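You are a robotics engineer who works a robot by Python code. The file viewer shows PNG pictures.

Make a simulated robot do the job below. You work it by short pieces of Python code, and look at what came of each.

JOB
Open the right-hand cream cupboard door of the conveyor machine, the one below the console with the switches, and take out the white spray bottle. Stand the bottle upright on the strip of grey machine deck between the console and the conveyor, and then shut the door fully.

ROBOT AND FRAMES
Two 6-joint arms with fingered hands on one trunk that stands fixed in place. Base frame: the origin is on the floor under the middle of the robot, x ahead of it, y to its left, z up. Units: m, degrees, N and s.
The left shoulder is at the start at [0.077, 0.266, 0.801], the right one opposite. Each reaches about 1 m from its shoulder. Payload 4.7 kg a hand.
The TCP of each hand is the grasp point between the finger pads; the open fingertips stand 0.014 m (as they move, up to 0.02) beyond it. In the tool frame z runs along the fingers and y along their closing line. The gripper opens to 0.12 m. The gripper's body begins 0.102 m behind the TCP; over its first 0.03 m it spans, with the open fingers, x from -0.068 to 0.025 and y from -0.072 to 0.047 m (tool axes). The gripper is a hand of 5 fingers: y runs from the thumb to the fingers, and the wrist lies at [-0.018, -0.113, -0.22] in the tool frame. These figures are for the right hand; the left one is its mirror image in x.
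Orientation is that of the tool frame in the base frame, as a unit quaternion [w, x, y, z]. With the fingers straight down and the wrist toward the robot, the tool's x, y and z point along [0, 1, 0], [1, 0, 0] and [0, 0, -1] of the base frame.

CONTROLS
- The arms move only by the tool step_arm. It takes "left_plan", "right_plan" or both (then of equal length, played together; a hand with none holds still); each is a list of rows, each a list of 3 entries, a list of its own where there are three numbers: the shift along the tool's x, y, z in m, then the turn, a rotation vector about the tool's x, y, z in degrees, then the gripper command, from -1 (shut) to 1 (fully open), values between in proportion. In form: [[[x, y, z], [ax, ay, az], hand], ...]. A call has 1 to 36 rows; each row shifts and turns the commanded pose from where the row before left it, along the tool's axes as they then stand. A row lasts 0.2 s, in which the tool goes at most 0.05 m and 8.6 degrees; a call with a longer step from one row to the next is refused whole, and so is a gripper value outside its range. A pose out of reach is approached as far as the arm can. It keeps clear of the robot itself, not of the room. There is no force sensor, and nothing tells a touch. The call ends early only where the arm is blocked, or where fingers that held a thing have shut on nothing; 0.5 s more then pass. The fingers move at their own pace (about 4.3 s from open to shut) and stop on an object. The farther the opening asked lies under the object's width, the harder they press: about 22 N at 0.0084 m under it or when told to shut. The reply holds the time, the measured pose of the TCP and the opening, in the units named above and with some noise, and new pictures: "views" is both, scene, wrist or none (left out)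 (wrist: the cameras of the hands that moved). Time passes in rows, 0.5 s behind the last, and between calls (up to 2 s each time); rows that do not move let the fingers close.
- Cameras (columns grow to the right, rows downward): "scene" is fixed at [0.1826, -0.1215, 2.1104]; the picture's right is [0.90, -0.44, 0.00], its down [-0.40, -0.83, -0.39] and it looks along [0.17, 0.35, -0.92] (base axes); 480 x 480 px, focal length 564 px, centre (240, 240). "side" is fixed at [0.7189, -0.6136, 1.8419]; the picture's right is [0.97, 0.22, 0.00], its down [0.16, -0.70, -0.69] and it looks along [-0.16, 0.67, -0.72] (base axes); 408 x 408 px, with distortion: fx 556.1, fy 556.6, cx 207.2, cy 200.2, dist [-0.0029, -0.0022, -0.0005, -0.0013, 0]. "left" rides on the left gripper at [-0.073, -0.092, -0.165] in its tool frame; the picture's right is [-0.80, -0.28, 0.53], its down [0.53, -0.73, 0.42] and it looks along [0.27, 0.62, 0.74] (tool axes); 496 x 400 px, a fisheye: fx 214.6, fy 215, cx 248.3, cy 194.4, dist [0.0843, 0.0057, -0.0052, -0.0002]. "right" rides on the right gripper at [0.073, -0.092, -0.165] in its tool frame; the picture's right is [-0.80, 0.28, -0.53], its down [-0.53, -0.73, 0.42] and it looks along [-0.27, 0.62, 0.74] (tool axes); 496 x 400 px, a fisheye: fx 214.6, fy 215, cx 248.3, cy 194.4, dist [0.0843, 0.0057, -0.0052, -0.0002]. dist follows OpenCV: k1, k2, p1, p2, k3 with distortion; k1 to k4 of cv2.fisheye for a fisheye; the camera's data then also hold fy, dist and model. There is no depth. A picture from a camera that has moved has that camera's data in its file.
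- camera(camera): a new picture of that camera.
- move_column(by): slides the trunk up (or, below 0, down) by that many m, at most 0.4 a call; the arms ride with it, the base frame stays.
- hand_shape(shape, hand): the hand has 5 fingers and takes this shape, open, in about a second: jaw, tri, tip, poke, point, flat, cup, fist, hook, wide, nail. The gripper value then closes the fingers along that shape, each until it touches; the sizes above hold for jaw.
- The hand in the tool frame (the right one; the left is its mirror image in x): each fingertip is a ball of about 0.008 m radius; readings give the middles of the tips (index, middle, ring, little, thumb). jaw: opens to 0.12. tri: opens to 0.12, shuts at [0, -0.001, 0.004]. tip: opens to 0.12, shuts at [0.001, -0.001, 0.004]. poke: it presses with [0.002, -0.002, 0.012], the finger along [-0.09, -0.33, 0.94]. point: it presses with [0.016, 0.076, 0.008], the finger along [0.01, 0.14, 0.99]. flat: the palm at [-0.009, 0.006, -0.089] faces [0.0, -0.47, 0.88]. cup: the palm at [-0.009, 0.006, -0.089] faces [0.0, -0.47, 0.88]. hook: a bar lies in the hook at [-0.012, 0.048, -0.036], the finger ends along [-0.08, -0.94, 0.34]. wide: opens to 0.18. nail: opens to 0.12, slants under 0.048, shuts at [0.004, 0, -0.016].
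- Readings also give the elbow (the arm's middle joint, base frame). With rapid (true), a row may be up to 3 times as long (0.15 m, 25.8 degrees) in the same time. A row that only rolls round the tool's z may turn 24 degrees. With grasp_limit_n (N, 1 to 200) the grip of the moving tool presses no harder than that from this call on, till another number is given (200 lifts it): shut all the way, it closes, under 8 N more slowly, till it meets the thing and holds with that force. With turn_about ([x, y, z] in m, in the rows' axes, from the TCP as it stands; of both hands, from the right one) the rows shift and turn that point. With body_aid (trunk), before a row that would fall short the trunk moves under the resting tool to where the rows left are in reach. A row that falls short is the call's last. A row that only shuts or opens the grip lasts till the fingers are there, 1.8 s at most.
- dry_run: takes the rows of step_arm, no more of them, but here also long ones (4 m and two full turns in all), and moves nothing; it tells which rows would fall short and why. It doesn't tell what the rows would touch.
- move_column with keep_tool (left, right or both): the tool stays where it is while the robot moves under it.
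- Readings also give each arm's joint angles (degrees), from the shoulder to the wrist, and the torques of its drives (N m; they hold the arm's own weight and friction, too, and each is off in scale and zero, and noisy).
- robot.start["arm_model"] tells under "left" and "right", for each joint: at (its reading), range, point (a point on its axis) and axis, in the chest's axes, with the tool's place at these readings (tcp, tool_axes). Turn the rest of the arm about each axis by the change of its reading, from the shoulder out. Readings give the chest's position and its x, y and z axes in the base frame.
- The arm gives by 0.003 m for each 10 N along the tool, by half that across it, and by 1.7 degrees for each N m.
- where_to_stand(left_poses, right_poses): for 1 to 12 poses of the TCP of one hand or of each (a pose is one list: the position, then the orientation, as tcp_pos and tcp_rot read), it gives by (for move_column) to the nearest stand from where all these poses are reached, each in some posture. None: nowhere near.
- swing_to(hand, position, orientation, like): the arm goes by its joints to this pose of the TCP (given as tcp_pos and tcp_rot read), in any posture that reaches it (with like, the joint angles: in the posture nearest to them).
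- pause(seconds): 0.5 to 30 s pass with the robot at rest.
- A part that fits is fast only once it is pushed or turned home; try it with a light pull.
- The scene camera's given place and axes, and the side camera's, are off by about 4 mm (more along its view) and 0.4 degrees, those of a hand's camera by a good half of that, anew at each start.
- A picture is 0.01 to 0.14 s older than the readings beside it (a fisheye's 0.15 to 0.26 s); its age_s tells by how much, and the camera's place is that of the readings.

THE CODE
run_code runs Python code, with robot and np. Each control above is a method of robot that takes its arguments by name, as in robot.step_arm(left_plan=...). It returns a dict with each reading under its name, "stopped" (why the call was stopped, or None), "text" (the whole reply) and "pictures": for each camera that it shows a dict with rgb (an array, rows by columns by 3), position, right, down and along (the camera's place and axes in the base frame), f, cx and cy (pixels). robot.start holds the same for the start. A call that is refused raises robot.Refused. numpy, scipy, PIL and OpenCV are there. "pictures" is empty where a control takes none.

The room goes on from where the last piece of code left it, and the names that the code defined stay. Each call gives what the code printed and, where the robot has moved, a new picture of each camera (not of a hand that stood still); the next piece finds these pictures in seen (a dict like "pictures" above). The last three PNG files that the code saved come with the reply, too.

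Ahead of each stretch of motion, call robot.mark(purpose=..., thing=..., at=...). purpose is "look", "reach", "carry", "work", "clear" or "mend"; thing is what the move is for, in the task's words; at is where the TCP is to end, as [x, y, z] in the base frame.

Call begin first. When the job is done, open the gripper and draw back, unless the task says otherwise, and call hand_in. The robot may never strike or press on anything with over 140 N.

Request:
begin()

```text
The code runs in /workdir/runs/start0.
t: 0.0
left_tcp_pos: [0.4663, 0.5222, 0.9805]
left_tcp_rot: [0.001, 0.707, 0.707, -0.001]
left_opening: 0.1195
left_shape: jaw
left_fingertips: [[-0.0072, 0.0681, 0.0042], [0.0129, 0.0676, 0.0054], [0.0326, 0.0691, -0.0003], [0.0511, 0.0671, -0.0216], [-0.0004, -0.0695, 0.0025]]
left_joint angles: [20.2, 134.1, 0.0, 96.2, 129.4, -68.3, 11.2]
left_joint torques: [9.13, 17.35, -0.78, -4.59, -0.23, 1.29, 0.14]
left_elbow: [0.0425, 0.5748, 1.0966]
right_tcp_pos: [0.7032, 0.0966, 1.0344]
right_tcp_rot: [0.0, 0.707, 0.707, -0.001]
right_opening: 0.1197
right_shape: jaw
right_fingertips: [[0.0068, 0.0677, 0.004], [-0.0134, 0.0681, 0.0044], [-0.033, 0.0689, -0.0003], [-0.0511, 0.0678, -0.0221], [0.0003, -0.0691, 0.0027]]
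right_joint angles: [118.4, 1.4, 0.0, 38.3, 11.6, -114.5, 31.3]
right_joint torques: [20.24, 10.85, 1.19, 6.6, -0.57, 0.98, -0.05]
right_elbow: [0.435, -0.0812, 1.0117]
trunk travel left (down, up): [-0.277, 0.663]
chest position: [0.0023, 0.0032, 0.8008]
chest axes: [[1.0, 0.0004, -0.0035], [-0.0004, 1.0, -0.0027], [0.0035, 0.0027, 1.0]]
at 0 s; pictures: scene, right, left, side
```

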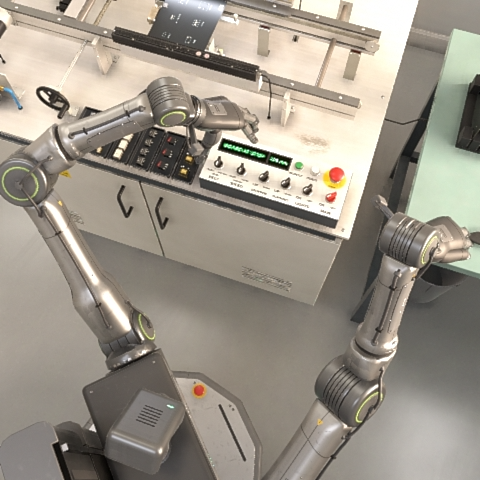

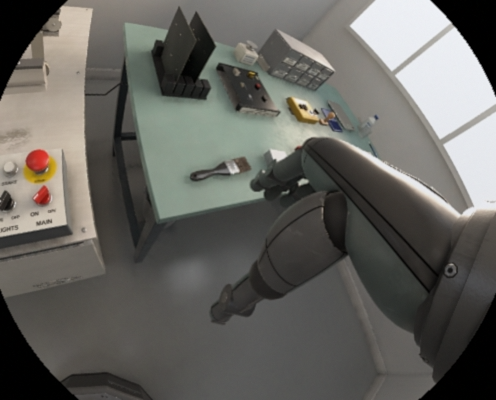

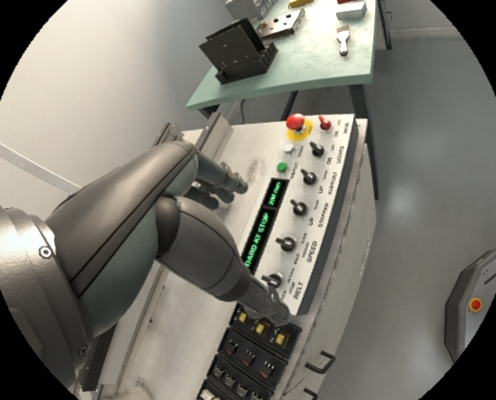

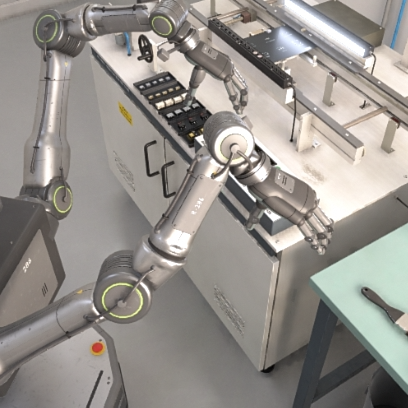

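```python
from PIL import Image
import cv2, json
S=robot.start
print(S.keys())
for k,p in S['pictures'].items():
    print(k,{a:(b if a!='rgb' else b.shape) for a,b in p.items()})
print(S['arm_model'])
def save(p,name,box=None,s=2):
    im=Image.fromarray(np.asarray(p['rgb']).astype(np.uint8))
    if box: im=im.crop(box)
    im=im.resize((int(im.width*s),int(im.height*s)),Image.BICUBIC); im.save(name)
P0=S['pictures']
save(P0['scene'],'a.png',s=2.5);save(P0['side'],'b.png',s=3);save(P0['left'],'c.png',s=2.5)
```

```text
dict_keys(['stopped', 'text', 't', 'left_tcp_pos', 'left_tcp_rot', 'left_opening', 'left_shape', 'left_fingertips', 'left_joint angles', 'left_joint torques', 'left_elbow', 'right_tcp_pos', 'right_tcp_rot', 'right_opening', 'right_shape', 'right_fingertips', 'right_joint angles', 'right_joint torques', 'right_elbow', 'trunk travel left (down, up)', 'chest position', 'chest axes', 'pictures', 'arm_model'])
scene {'position': array([ 0.1826, -0.1215,  2.1104]), 'right': array([ 0.8988, -0.4383,  0.    ]), 'down': array([-0.4042, -0.829 , -0.3865]), 'along': array([ 0.1694,  0.3474, -0.9223]), 'f': 563.9, 'cx': 240.0, 'cy': 240.0, 'age_s': 0.08, 'rgb': (480, 480, 3)}
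right {'position': array([0.6111, 0.1703, 1.1996]), 'right': array([ 0.281 , -0.8025,  0.5263]), 'down': array([-0.7327, -0.5336, -0.4224]), 'along': array([ 0.6198, -0.267 , -0.738 ]), 'f': 214.6, 'cx': 248.3, 'cy': 194.4, 'fy': 215.0, 'dist': array([ 0.0843,  0.0057, -0.0052, -0.0002]), 'model': 'fisheye', 'age_s': 0.201, 'rgb': (400, 496, 3)}
left {'position': array([0.3761, 0.4512, 1.1466]), 'right': array([-0.2776, -0.8056, -0.5234]), 'down': array([-0.7334,  0.5297, -0.4262]), 'along': array([ 0.6206,  0.2656, -0.7379]), 'f': 214.6, 'cx': 248.3, 'cy': 194.4, 'fy': 215.0, 'dist': array([ 0.0843,  0.0057, -0.0052, -0.0002]), 'model': 'fisheye', 'age_s': 0.218, 'rgb': (400, 496, 3)}
side {'position': array([ 0.7189, -0.6136,  1.8419]), 'right': array([0.9744, 0.2247, 0.    ]), 'down': array([ 0.1622, -0.7033, -0.6922]), 'along': array([-0.1555,  0.6745, -0.7217]), 'f': 556.1, 'cx': 207.2, 'cy': 200.2, 'fy': 556.6, 'dist': array([-0.0029, -0.0022, -0.0005, -0.0013,  0.    ]), 'model': 'radial', 'age_s': 0.082, 'rgb': (408, 408, 3)}
{'left': {'at': [20.2, 134.11, 0.0, 96.19, 129.4, -68.3, 11.24], 'range': [[-66.0, 170.0], [-23.0, 147.0], [0.0, 0.0], [2.0, 144.0], [-164.0, 164.0], [-115.0, 115.0], [-172.0, 172.0]], 'point': [[0.0672, 0.1891, 0.0011], [0.0749, 0.2643, 0.0026], [0.0546, 0.3571, 0.0885], [0.0376, 0.5703, 0.2998], [0.1347, 0.5744, 0.3495], [0.3451, 0.5344, 0.4069], [0.3785, 0.5346, 0.3631]], 'axis': [[0.001, -0.9545, -0.2981], [0.9374, -0.1029, 0.3328], [0.0, 0.0, 0.0], [0.3102, 0.6816, -0.6628], [-0.949, 0.1804, -0.2586], [-0.1531, -0.9806, -0.1224], [-0.607, -0.0044, 0.7947]], 'slides': [False, False, False, False, False, False, False], 'tcp': [0.46, 0.5177, 0.1872], 'tool_axes': [[-0.0019, 1.0, 0.0042], [1.0, 0.0018, 0.0065], [0.0065, 0.0042, -1.0]]}, 'right':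 {'at': [118.4, 1.41, 0.0, 38.32, 11.56, -114.51, 31.29], 'range': [[-66.0, 170.0], [-23.0, 147.0], [0.0, 0.0], [2.0, 144.0], [-164.0, 164.0], [-115.0, 115.0], [-172.0, 172.0]], 'point': [[0.0672, -0.1934, 0.0], [0.0868, -0.2593, 0.0314], [0.195, -0.2088, 0.0776], [0.4322, -0.0827, 0.2127], [0.4995, -0.0324, 0.2824], [0.5808, 0.0716, 0.4606], [0.6141, 0.0718, 0.4169]], 'axis': [[-0.001, -0.9561, 0.293], [0.4785, -0.2577, -0.8394], [0.0, 0.0, 0.0], [0.2378, -0.8822, 0.4064], [0.3665, 0.469, 0.8036], [0.4132, -0.8559, 0.3111], [0.6065, 0.0038, -0.7951]], 'slides': [False, False, False, False, False, False, False], 'tcp': [0.6955, 0.0905, 0.241], 'tool_axes': [[-0.0003, 1.0, 0.0046], [1.0, 0.0002, 0.0058], [0.0058, 0.0046, -1.0]]}}
at 0 s; pictures: a.png, b.png, c.png
```

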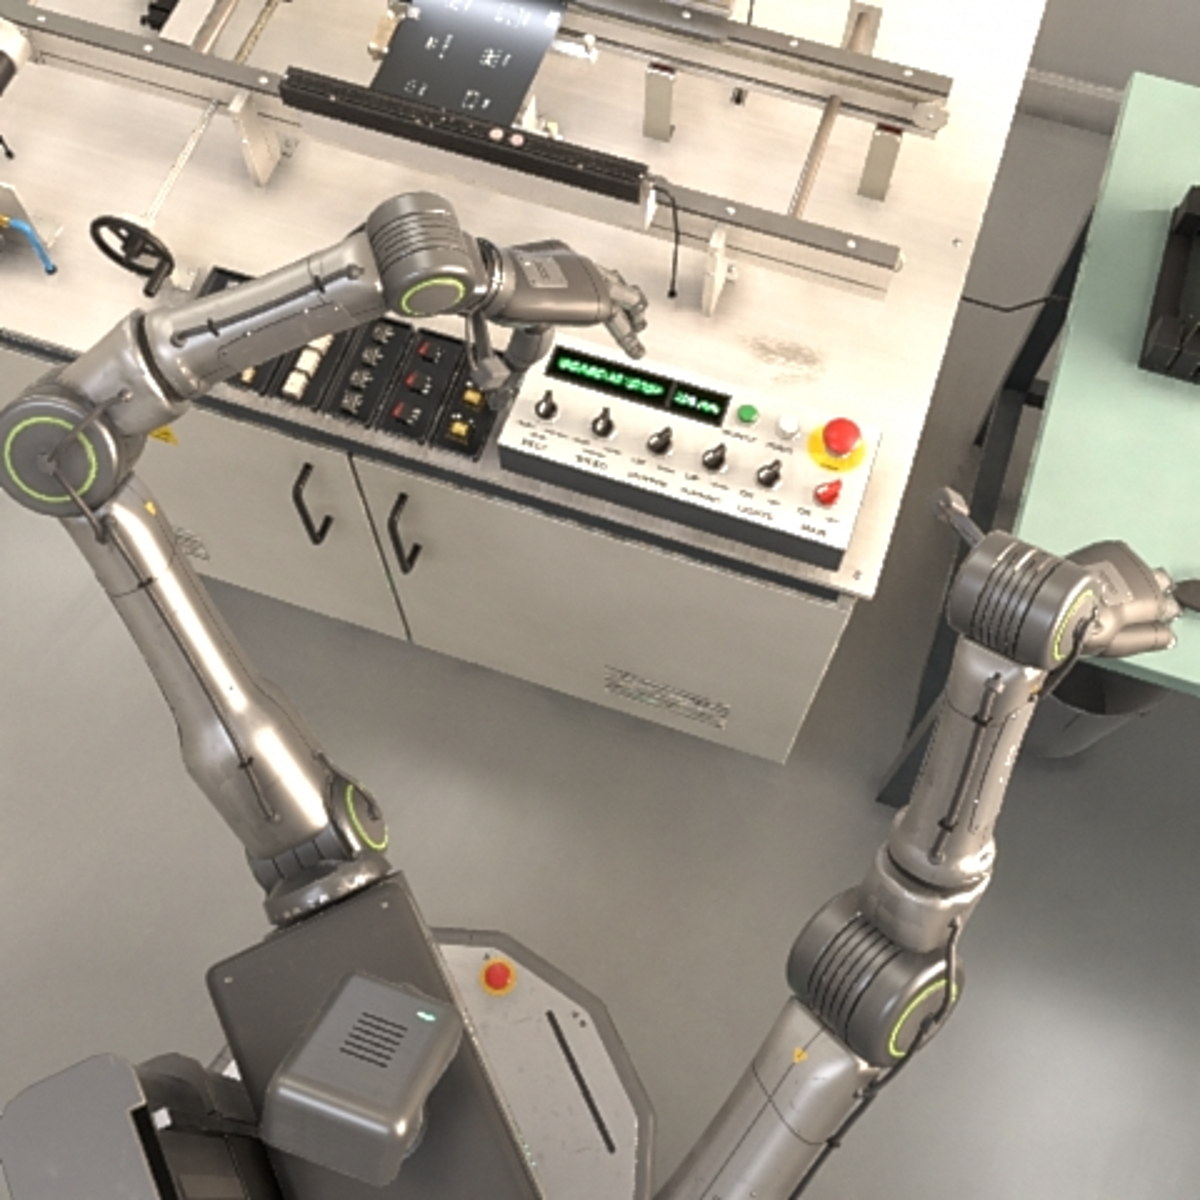

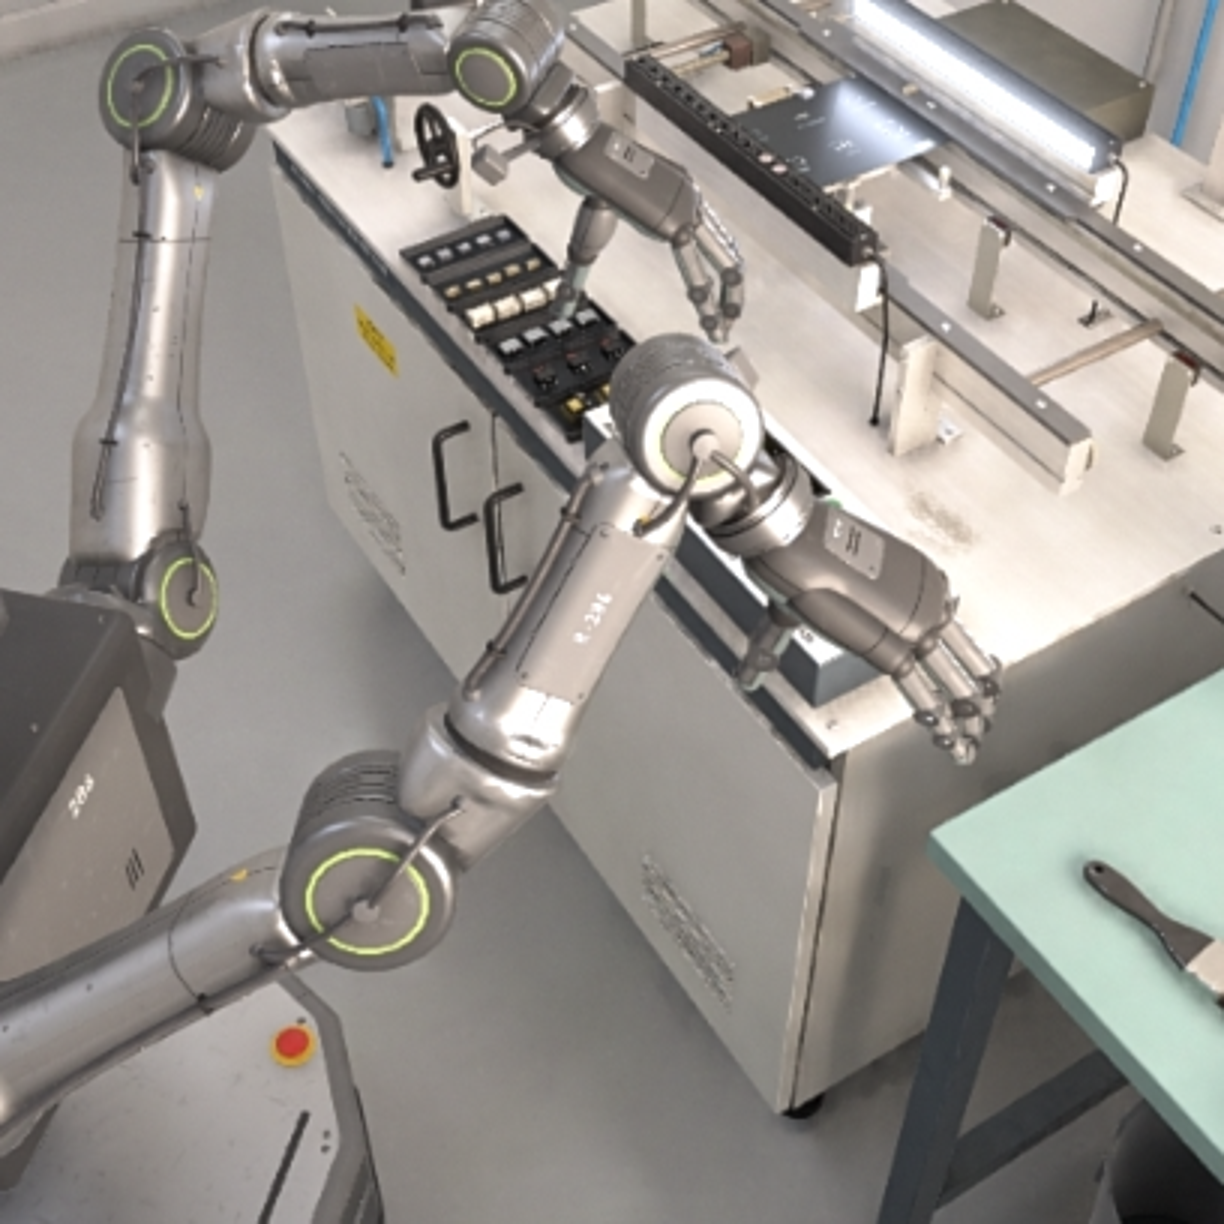

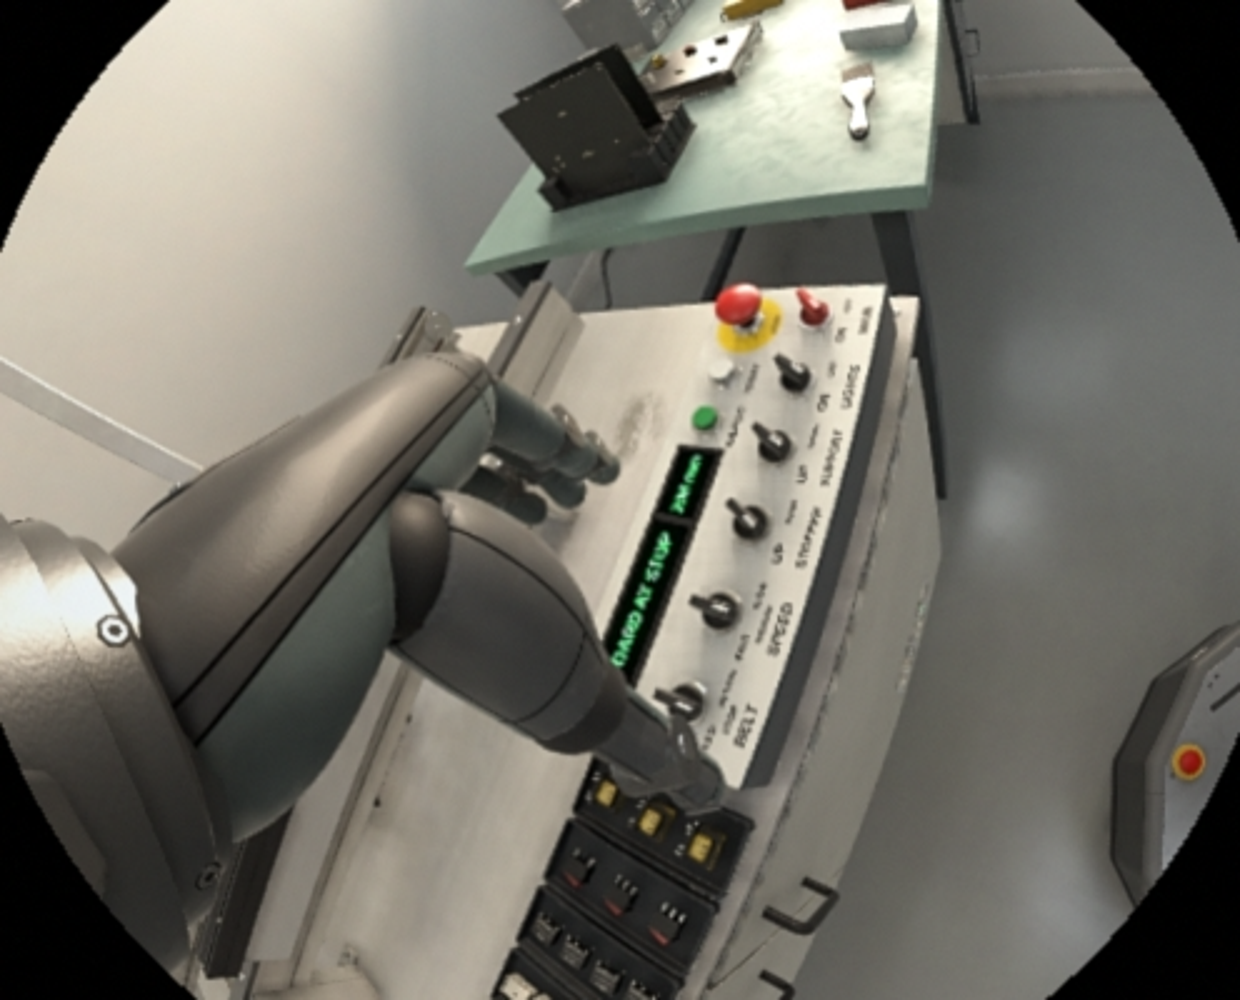

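```python
from PIL import ImageDraw
from scipy.spatial.transform import Rotation as Rot, Slerp
from scipy.optimize import least_squares
np.set_printoptions(precision=4,suppress=True,linewidth=160)
def avg(cam,n=4):
    ps=[robot.camera(camera=cam)['pictures'][cam] for i in range(n)]
    p=dict(ps[0]); p['rgb']=np.mean([q['rgb'].astype(float) for q in ps],0)
    for k in ['position','right','down','along']: p[k]=np.mean([q[k] for q in ps],0)
    return p
def K(p): return np.array([[p['f'],0,p['cx']],[0,p.get('fy',p['f']),p['cy']],[0,0,1.]])
def ray(p,uv):
    uv=np.array(uv,float).reshape(1,1,2)
    if p.get('model')=='fisheye':
        x=(uv[0,0,0]-p['cx'])/p['f'];y=(uv[0,0,1]-p['cy'])/p['fy'];td=np.hypot(x,y);t=td;k=p['dist']
        for i in range(30): t=t-(t*(1+k[0]*t**2+k[1]*t**4+k[2]*t**6+k[3]*t**8)-td)/(1+3*k[0]*t**2+5*k[1]*t**4+7*k[2]*t**6+9*k[3]*t**8)
        v=np.array([x/td*np.sin(t),y/td*np.sin(t),np.cos(t)])
    else:
        q=cv2.undistortPoints(uv,K(p),np.array(p.get('dist',np.zeros(5)))).ravel(); v=np.array([q[0],q[1],1])
    d=v[0]*p['right']+v[1]*p['down']+v[2]*p['along']
    return np.array(p['position']),d/np.linalg.norm(d)
def proj(p,X):
    X=np.atleast_2d(X)-p['position']; c=np.stack([X@p['right'],X@p['down'],X@p['along']],1)
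    if p.get('model')=='fisheye':
        r=np.hypot(c[:,0],c[:,1]);t=np.arctan2(r,c[:,2]);k=p['dist'];td=t*(1+k[0]*t**2+k[1]*t**4+k[2]*t**6+k[3]*t**8)
        return np.stack([p['cx']+p['f']*td*c[:,0]/r,p['cy']+p['fy']*td*c[:,1]/r],1)
    return cv2.projectPoints(c,np.zeros(3),np.zeros(3),K(p),np.array(p.get('dist',np.zeros(5))))[0].reshape(-1,2)
def tri(*obs):
    A=np.zeros((3,3));b=np.zeros(3);rs=[ray(p,uv) for p,uv in obs]
    for o,d in rs: M=np.eye(3)-np.outer(d,d);A+=M;b+=M@o
    X=np.linalg.solve(A,b)
    return X,np.array([np.linalg.norm(np.cross(X-o,d)) for o,d in rs])
def onz(p,uv,z):
    o,d=ray(p,uv);return o+d*(z-o[2])/d[2]
def zoom(p,name,box,s=8,step=10,gamma=1,pts=None):
    a=np.clip(np.asarray(p['rgb'],float)/255,0,1)**gamma*255
    im=Image.fromarray(a.astype(np.uint8)).crop(box); im=im.resize((int(im.width*s),int(im.height*s)),Image.BICUBIC)
    d=ImageDraw.Draw(im)
    for u in range(-(-box[0]//step)*step,box[2],step):
        x=(u-box[0])*s; d.line([x,0,x,8],fill='red'); d.text((x+2,8),str(u),fill='red')
        for v in range(-(-box[1]//step)*step,box[3],step):
            y=(v-box[1])*s; d.ellipse([x-1,y-1,x+1,y+1],fill='cyan')
    for v in range(-(-box[1]//step)*step,box[3],step):
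        y=(v-box[1])*s; d.line([0,y,8,y],fill='red'); d.text((10,y-4),str(v),fill='red')
    if pts is not None:
        for u,v in proj(p,pts):
            x=(u-box[0])*s;y=(v-box[1])*s; d.ellipse([x-2.5,y-2.5,x+2.5,y+2.5],fill='magenta')
    im.save(name)
A={c:avg(c) for c in ['scene','side','left','right']}
zoom(A['scene'],'a.png',(100,160,200,270),10);zoom(A['side'],'b.png',(120,115,220,215),10);zoom(A['left'],'c.png',(270,310,360,400),10)
```

```text
at 0 s; pictures: a.png, b.png, c.png
```

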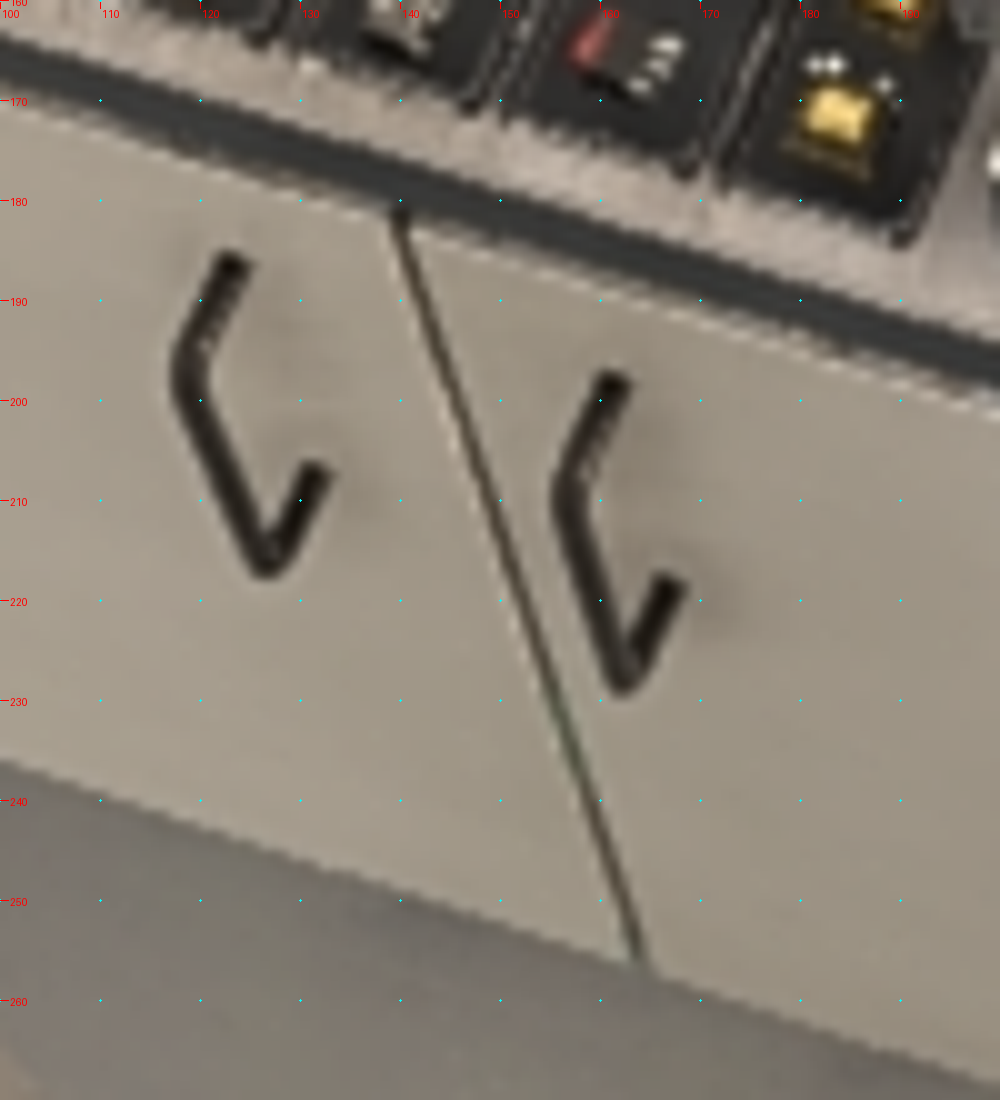

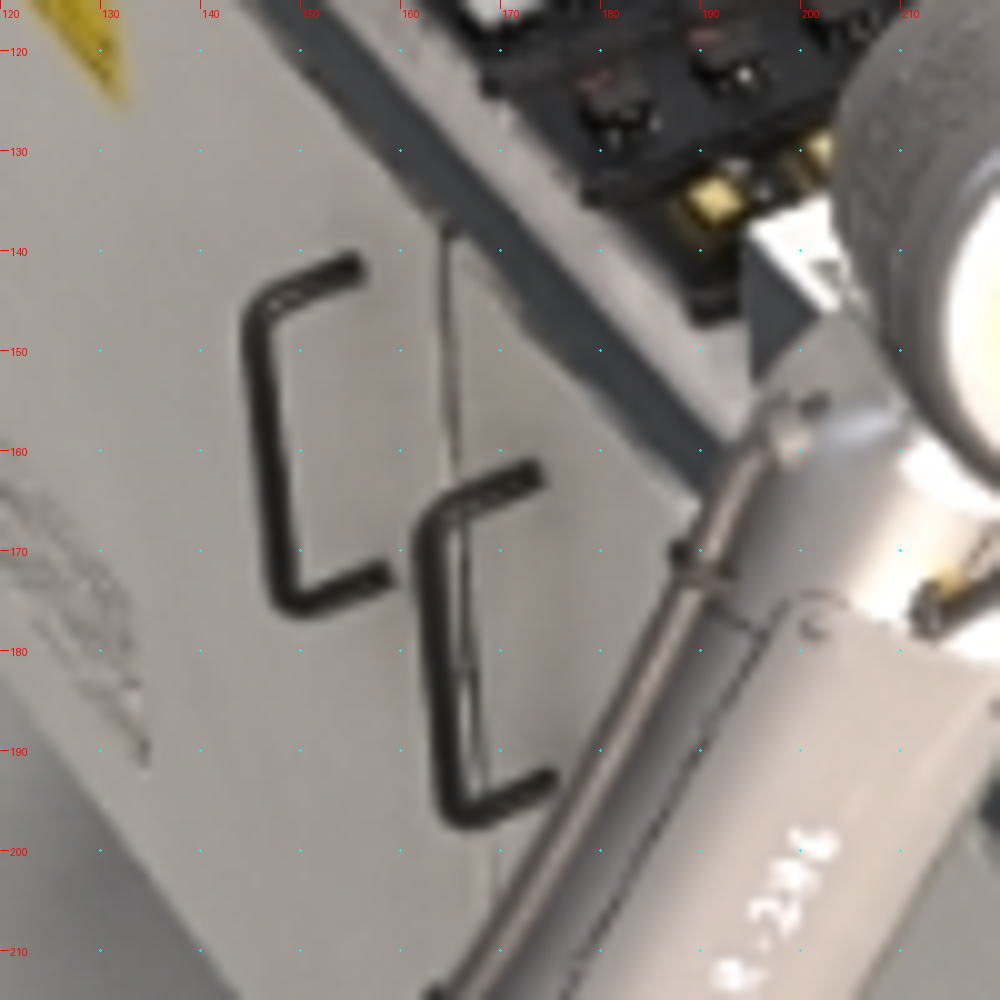

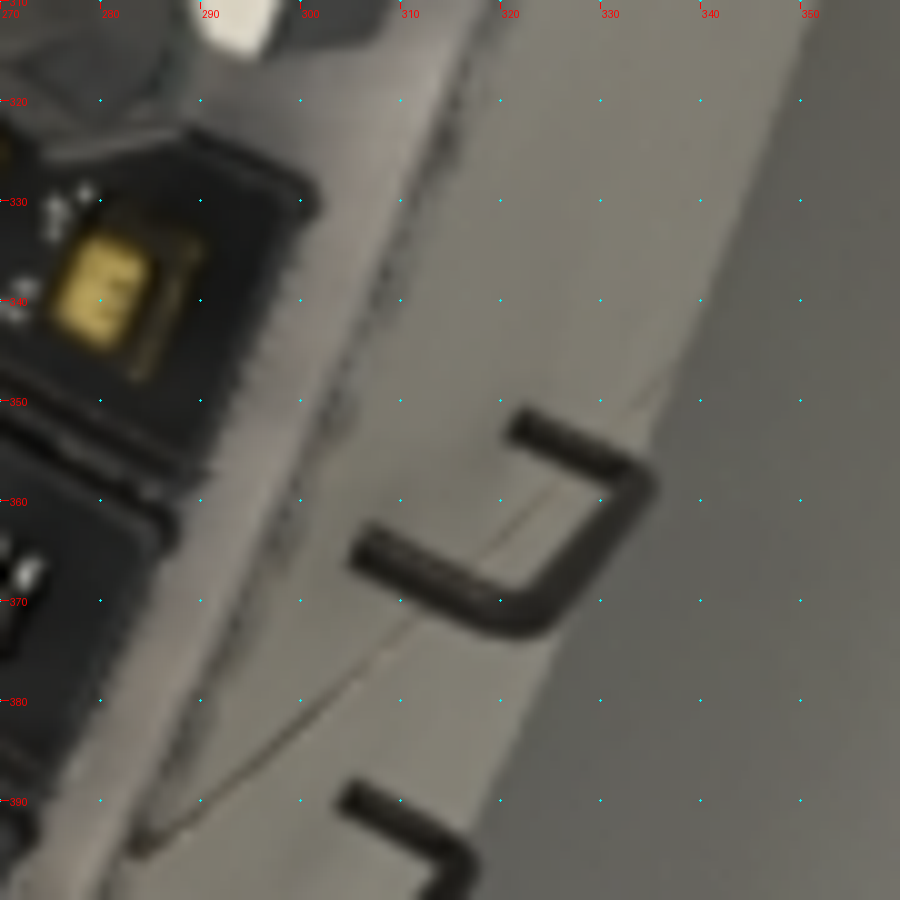

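```python
sc,sd,lf,rt=A['scene'],A['side'],A['left'],A['right']
for n,a,b,c in [('topfoot',(161.4,197.8),(173.8,162.2),(305.8,364.4)),('botfoot',(167.2,218.2),(175.3,193),(321.2,352.2)),('topcorner',(156.2,209.2),(162.4,166.7),(322.2,373)),('botcorner',(162.3,229.2),(165.2,197.7),(334.8,358.2)),('Ltopfoot',(123.5,186),(156,141.6),(304.2,389.3)),('gaptop',(139.8,182),(164.4,138.2),(283.7,394.8))]:
    print(n,tri((sc,a),(sd,b)),tri((sc,a),(sd,b),(lf,c)))
zoom(A['scene'],'a.png',(280,190,380,315),9);zoom(A['side'],'b.png',(230,220,340,385),7);zoom(A['right'],'c.png',(0,140,170,310),6)
```

```text
topfoot (array([0.3094, 0.6655, 0.6217]), array([0.0038, 0.0038])) (array([0.3095, 0.6563, 0.6305]), array([0.004 , 0.0061, 0.0045]))
botfoot (array([0.3091, 0.6642, 0.4807]), array([0.0034, 0.0034])) (array([0.3094, 0.6548, 0.4912]), array([0.0041, 0.0055, 0.0041]))
topcorner (array([0.2803, 0.6364, 0.6227]), array([0.0028, 0.0028])) (array([0.2806, 0.6267, 0.6328]), array([0.0038, 0.0053, 0.0044]))
botcorner (array([0.2804, 0.6372, 0.4779]), array([0.0036, 0.0036])) (array([0.2812, 0.6258, 0.4913]), array([0.0048, 0.0063, 0.0047]))
Ltopfoot (array([0.2232, 0.7519, 0.6211]), array([0.0039, 0.0039])) (array([0.2417, 0.6925, 0.6689]), array([0.0335, 0.0081, 0.0359]))
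gaptop (array([0.2685, 0.7094, 0.6792]), array([0.0037, 0.0037])) (array([0.2682, 0.7027, 0.685 ]), array([0.0028, 0.0058, 0.0038]))
at 0 s; pictures: a.png, b.png, c.png
```

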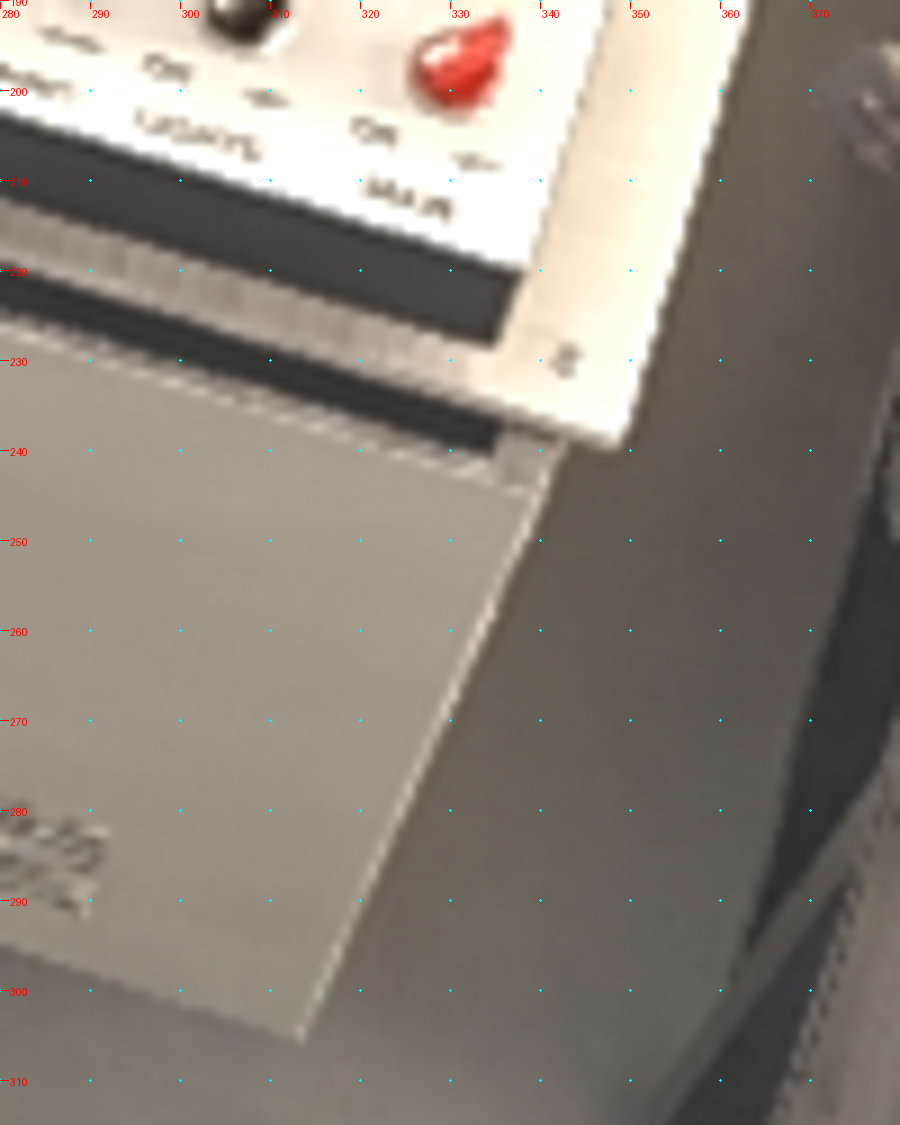

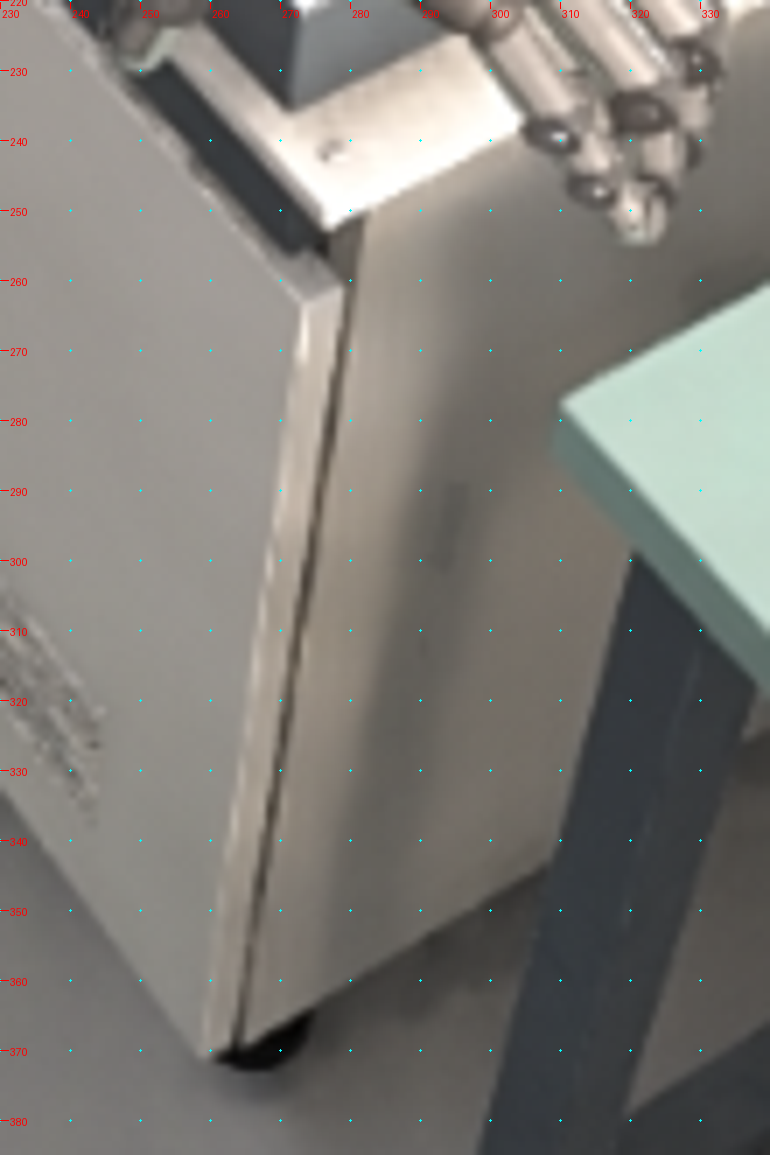

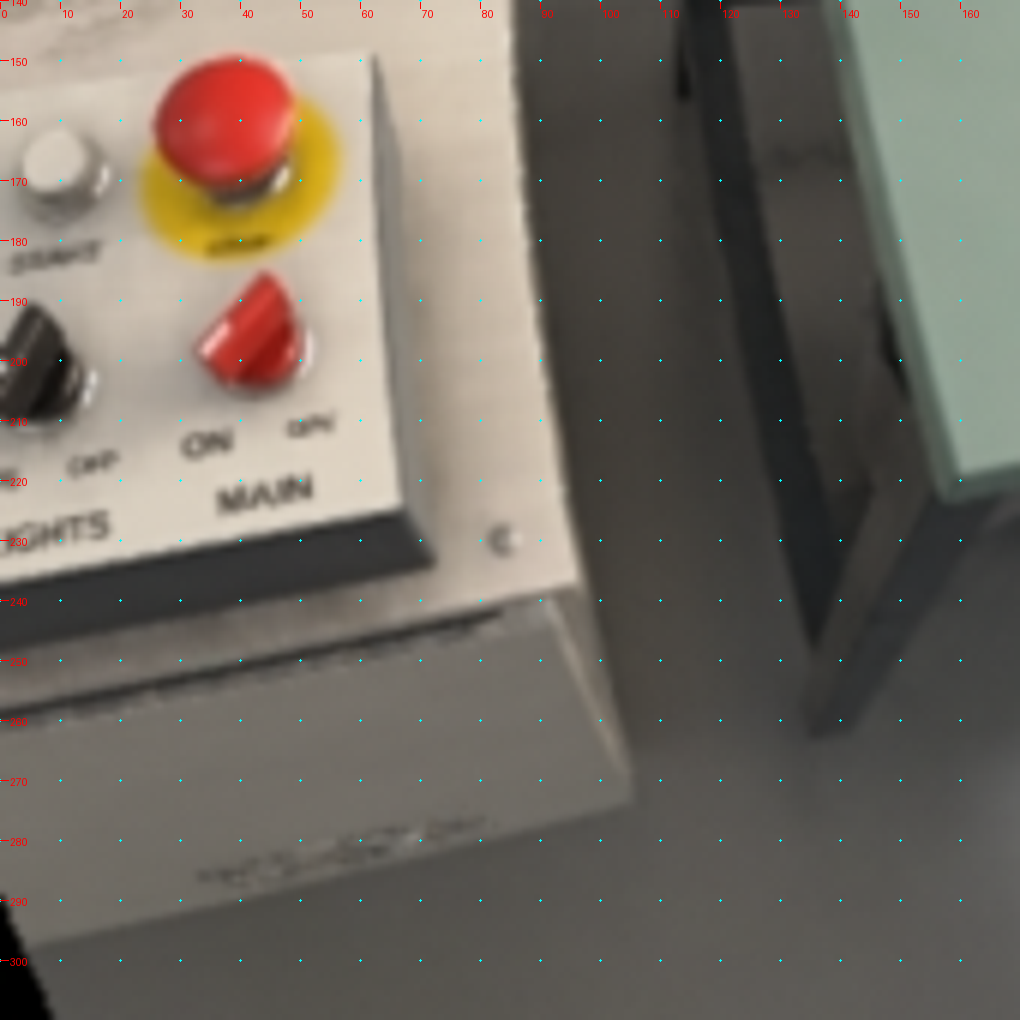

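```python
zoom(A['scene'],'a.png',(190,60,400,240),6);zoom(A['side'],'b.png',(260,60,408,200),8);zoom(A['left'],'c.png',(190,60,390,260),6)
```

```text
at 0 s; pictures: a.png, b.png, c.png
```

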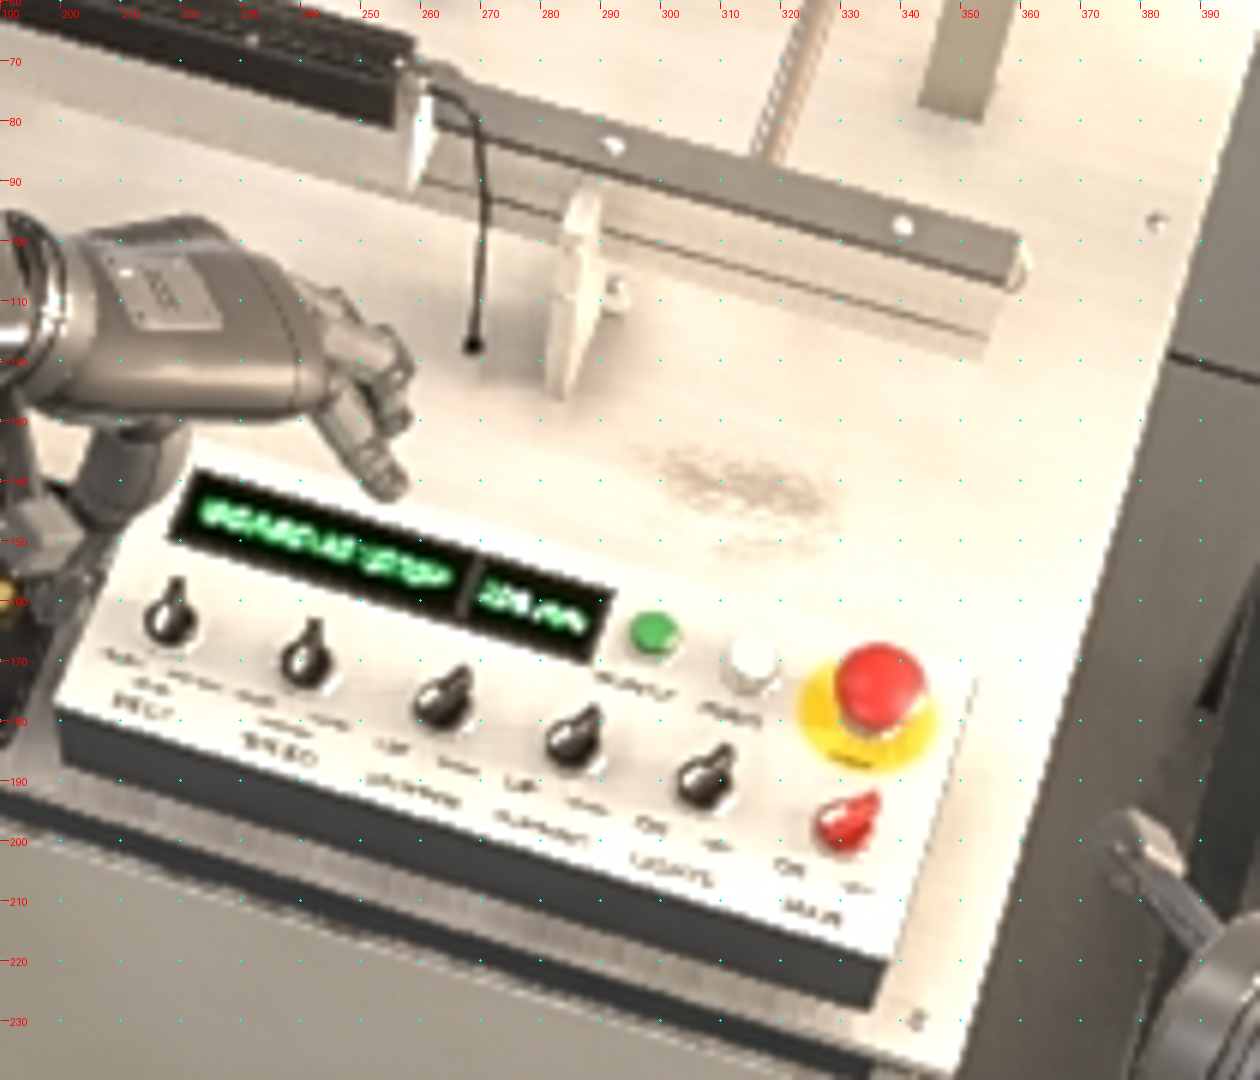

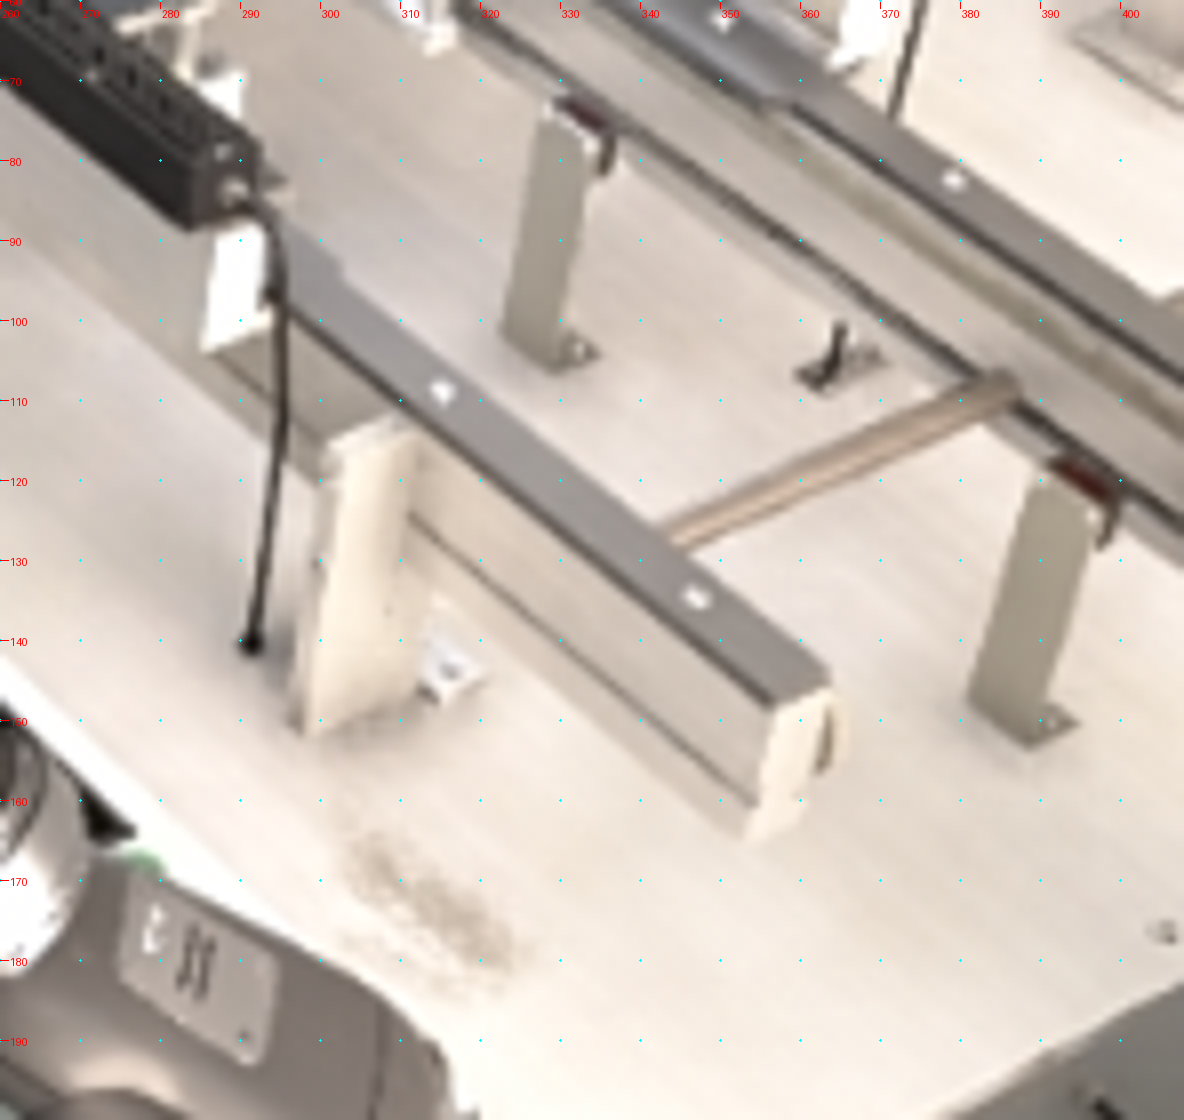

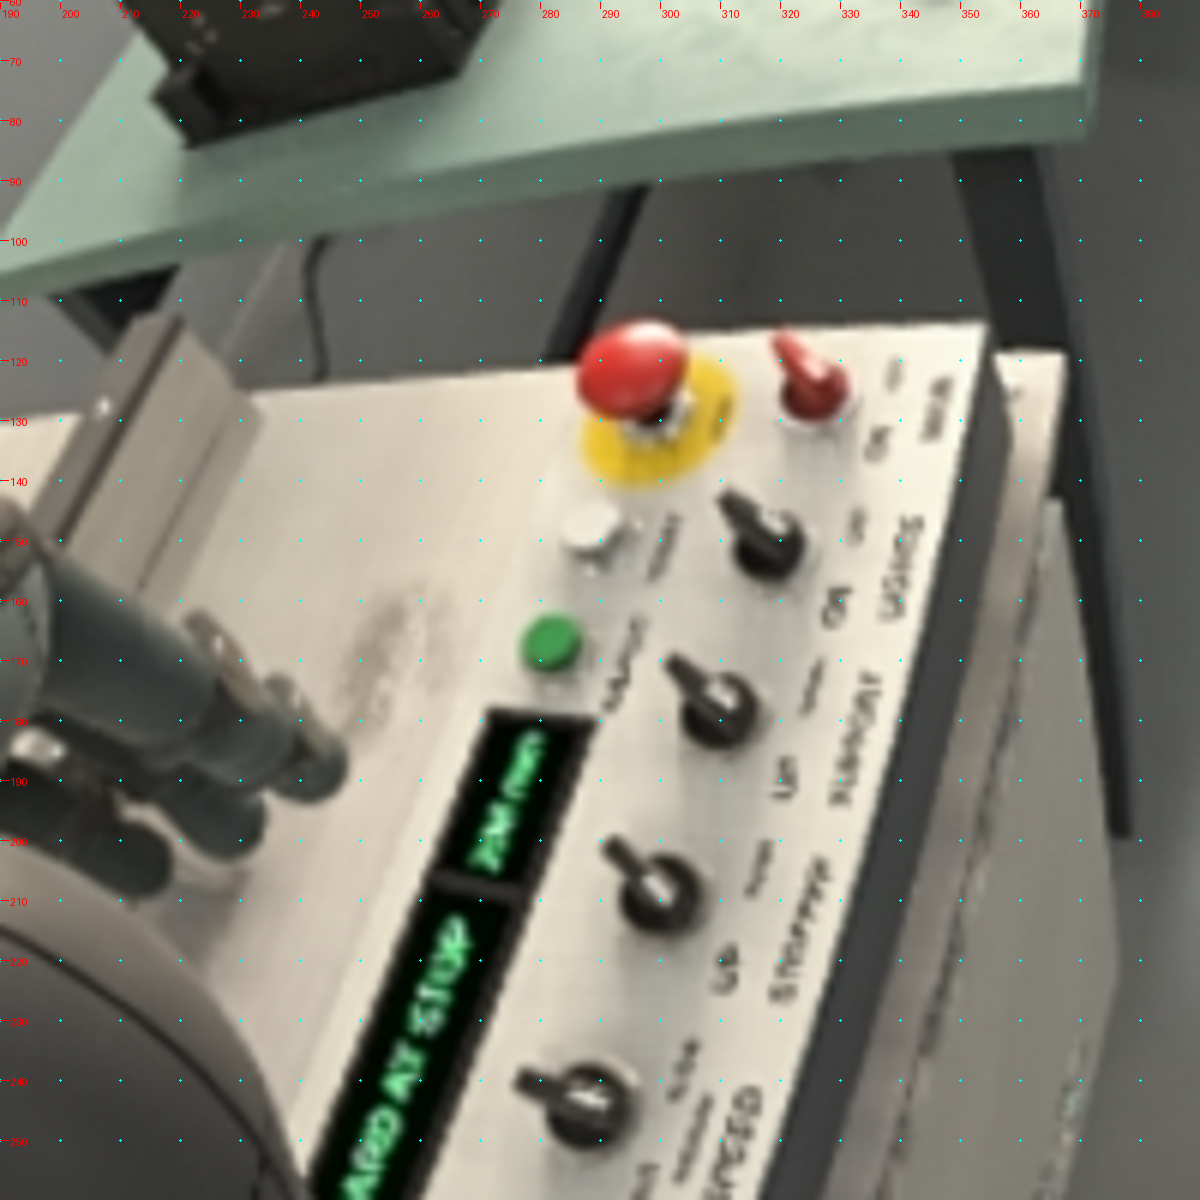

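```python
zoom(A['right'],'a.png',(0,0,260,230),5);zoom(A['scene'],'b.png',(80,330,300,480),5);zoom(A['side'],'c.png',(0,180,180,408),5)
```

```text
at 0 s; pictures: a.png, b.png, c.png
```

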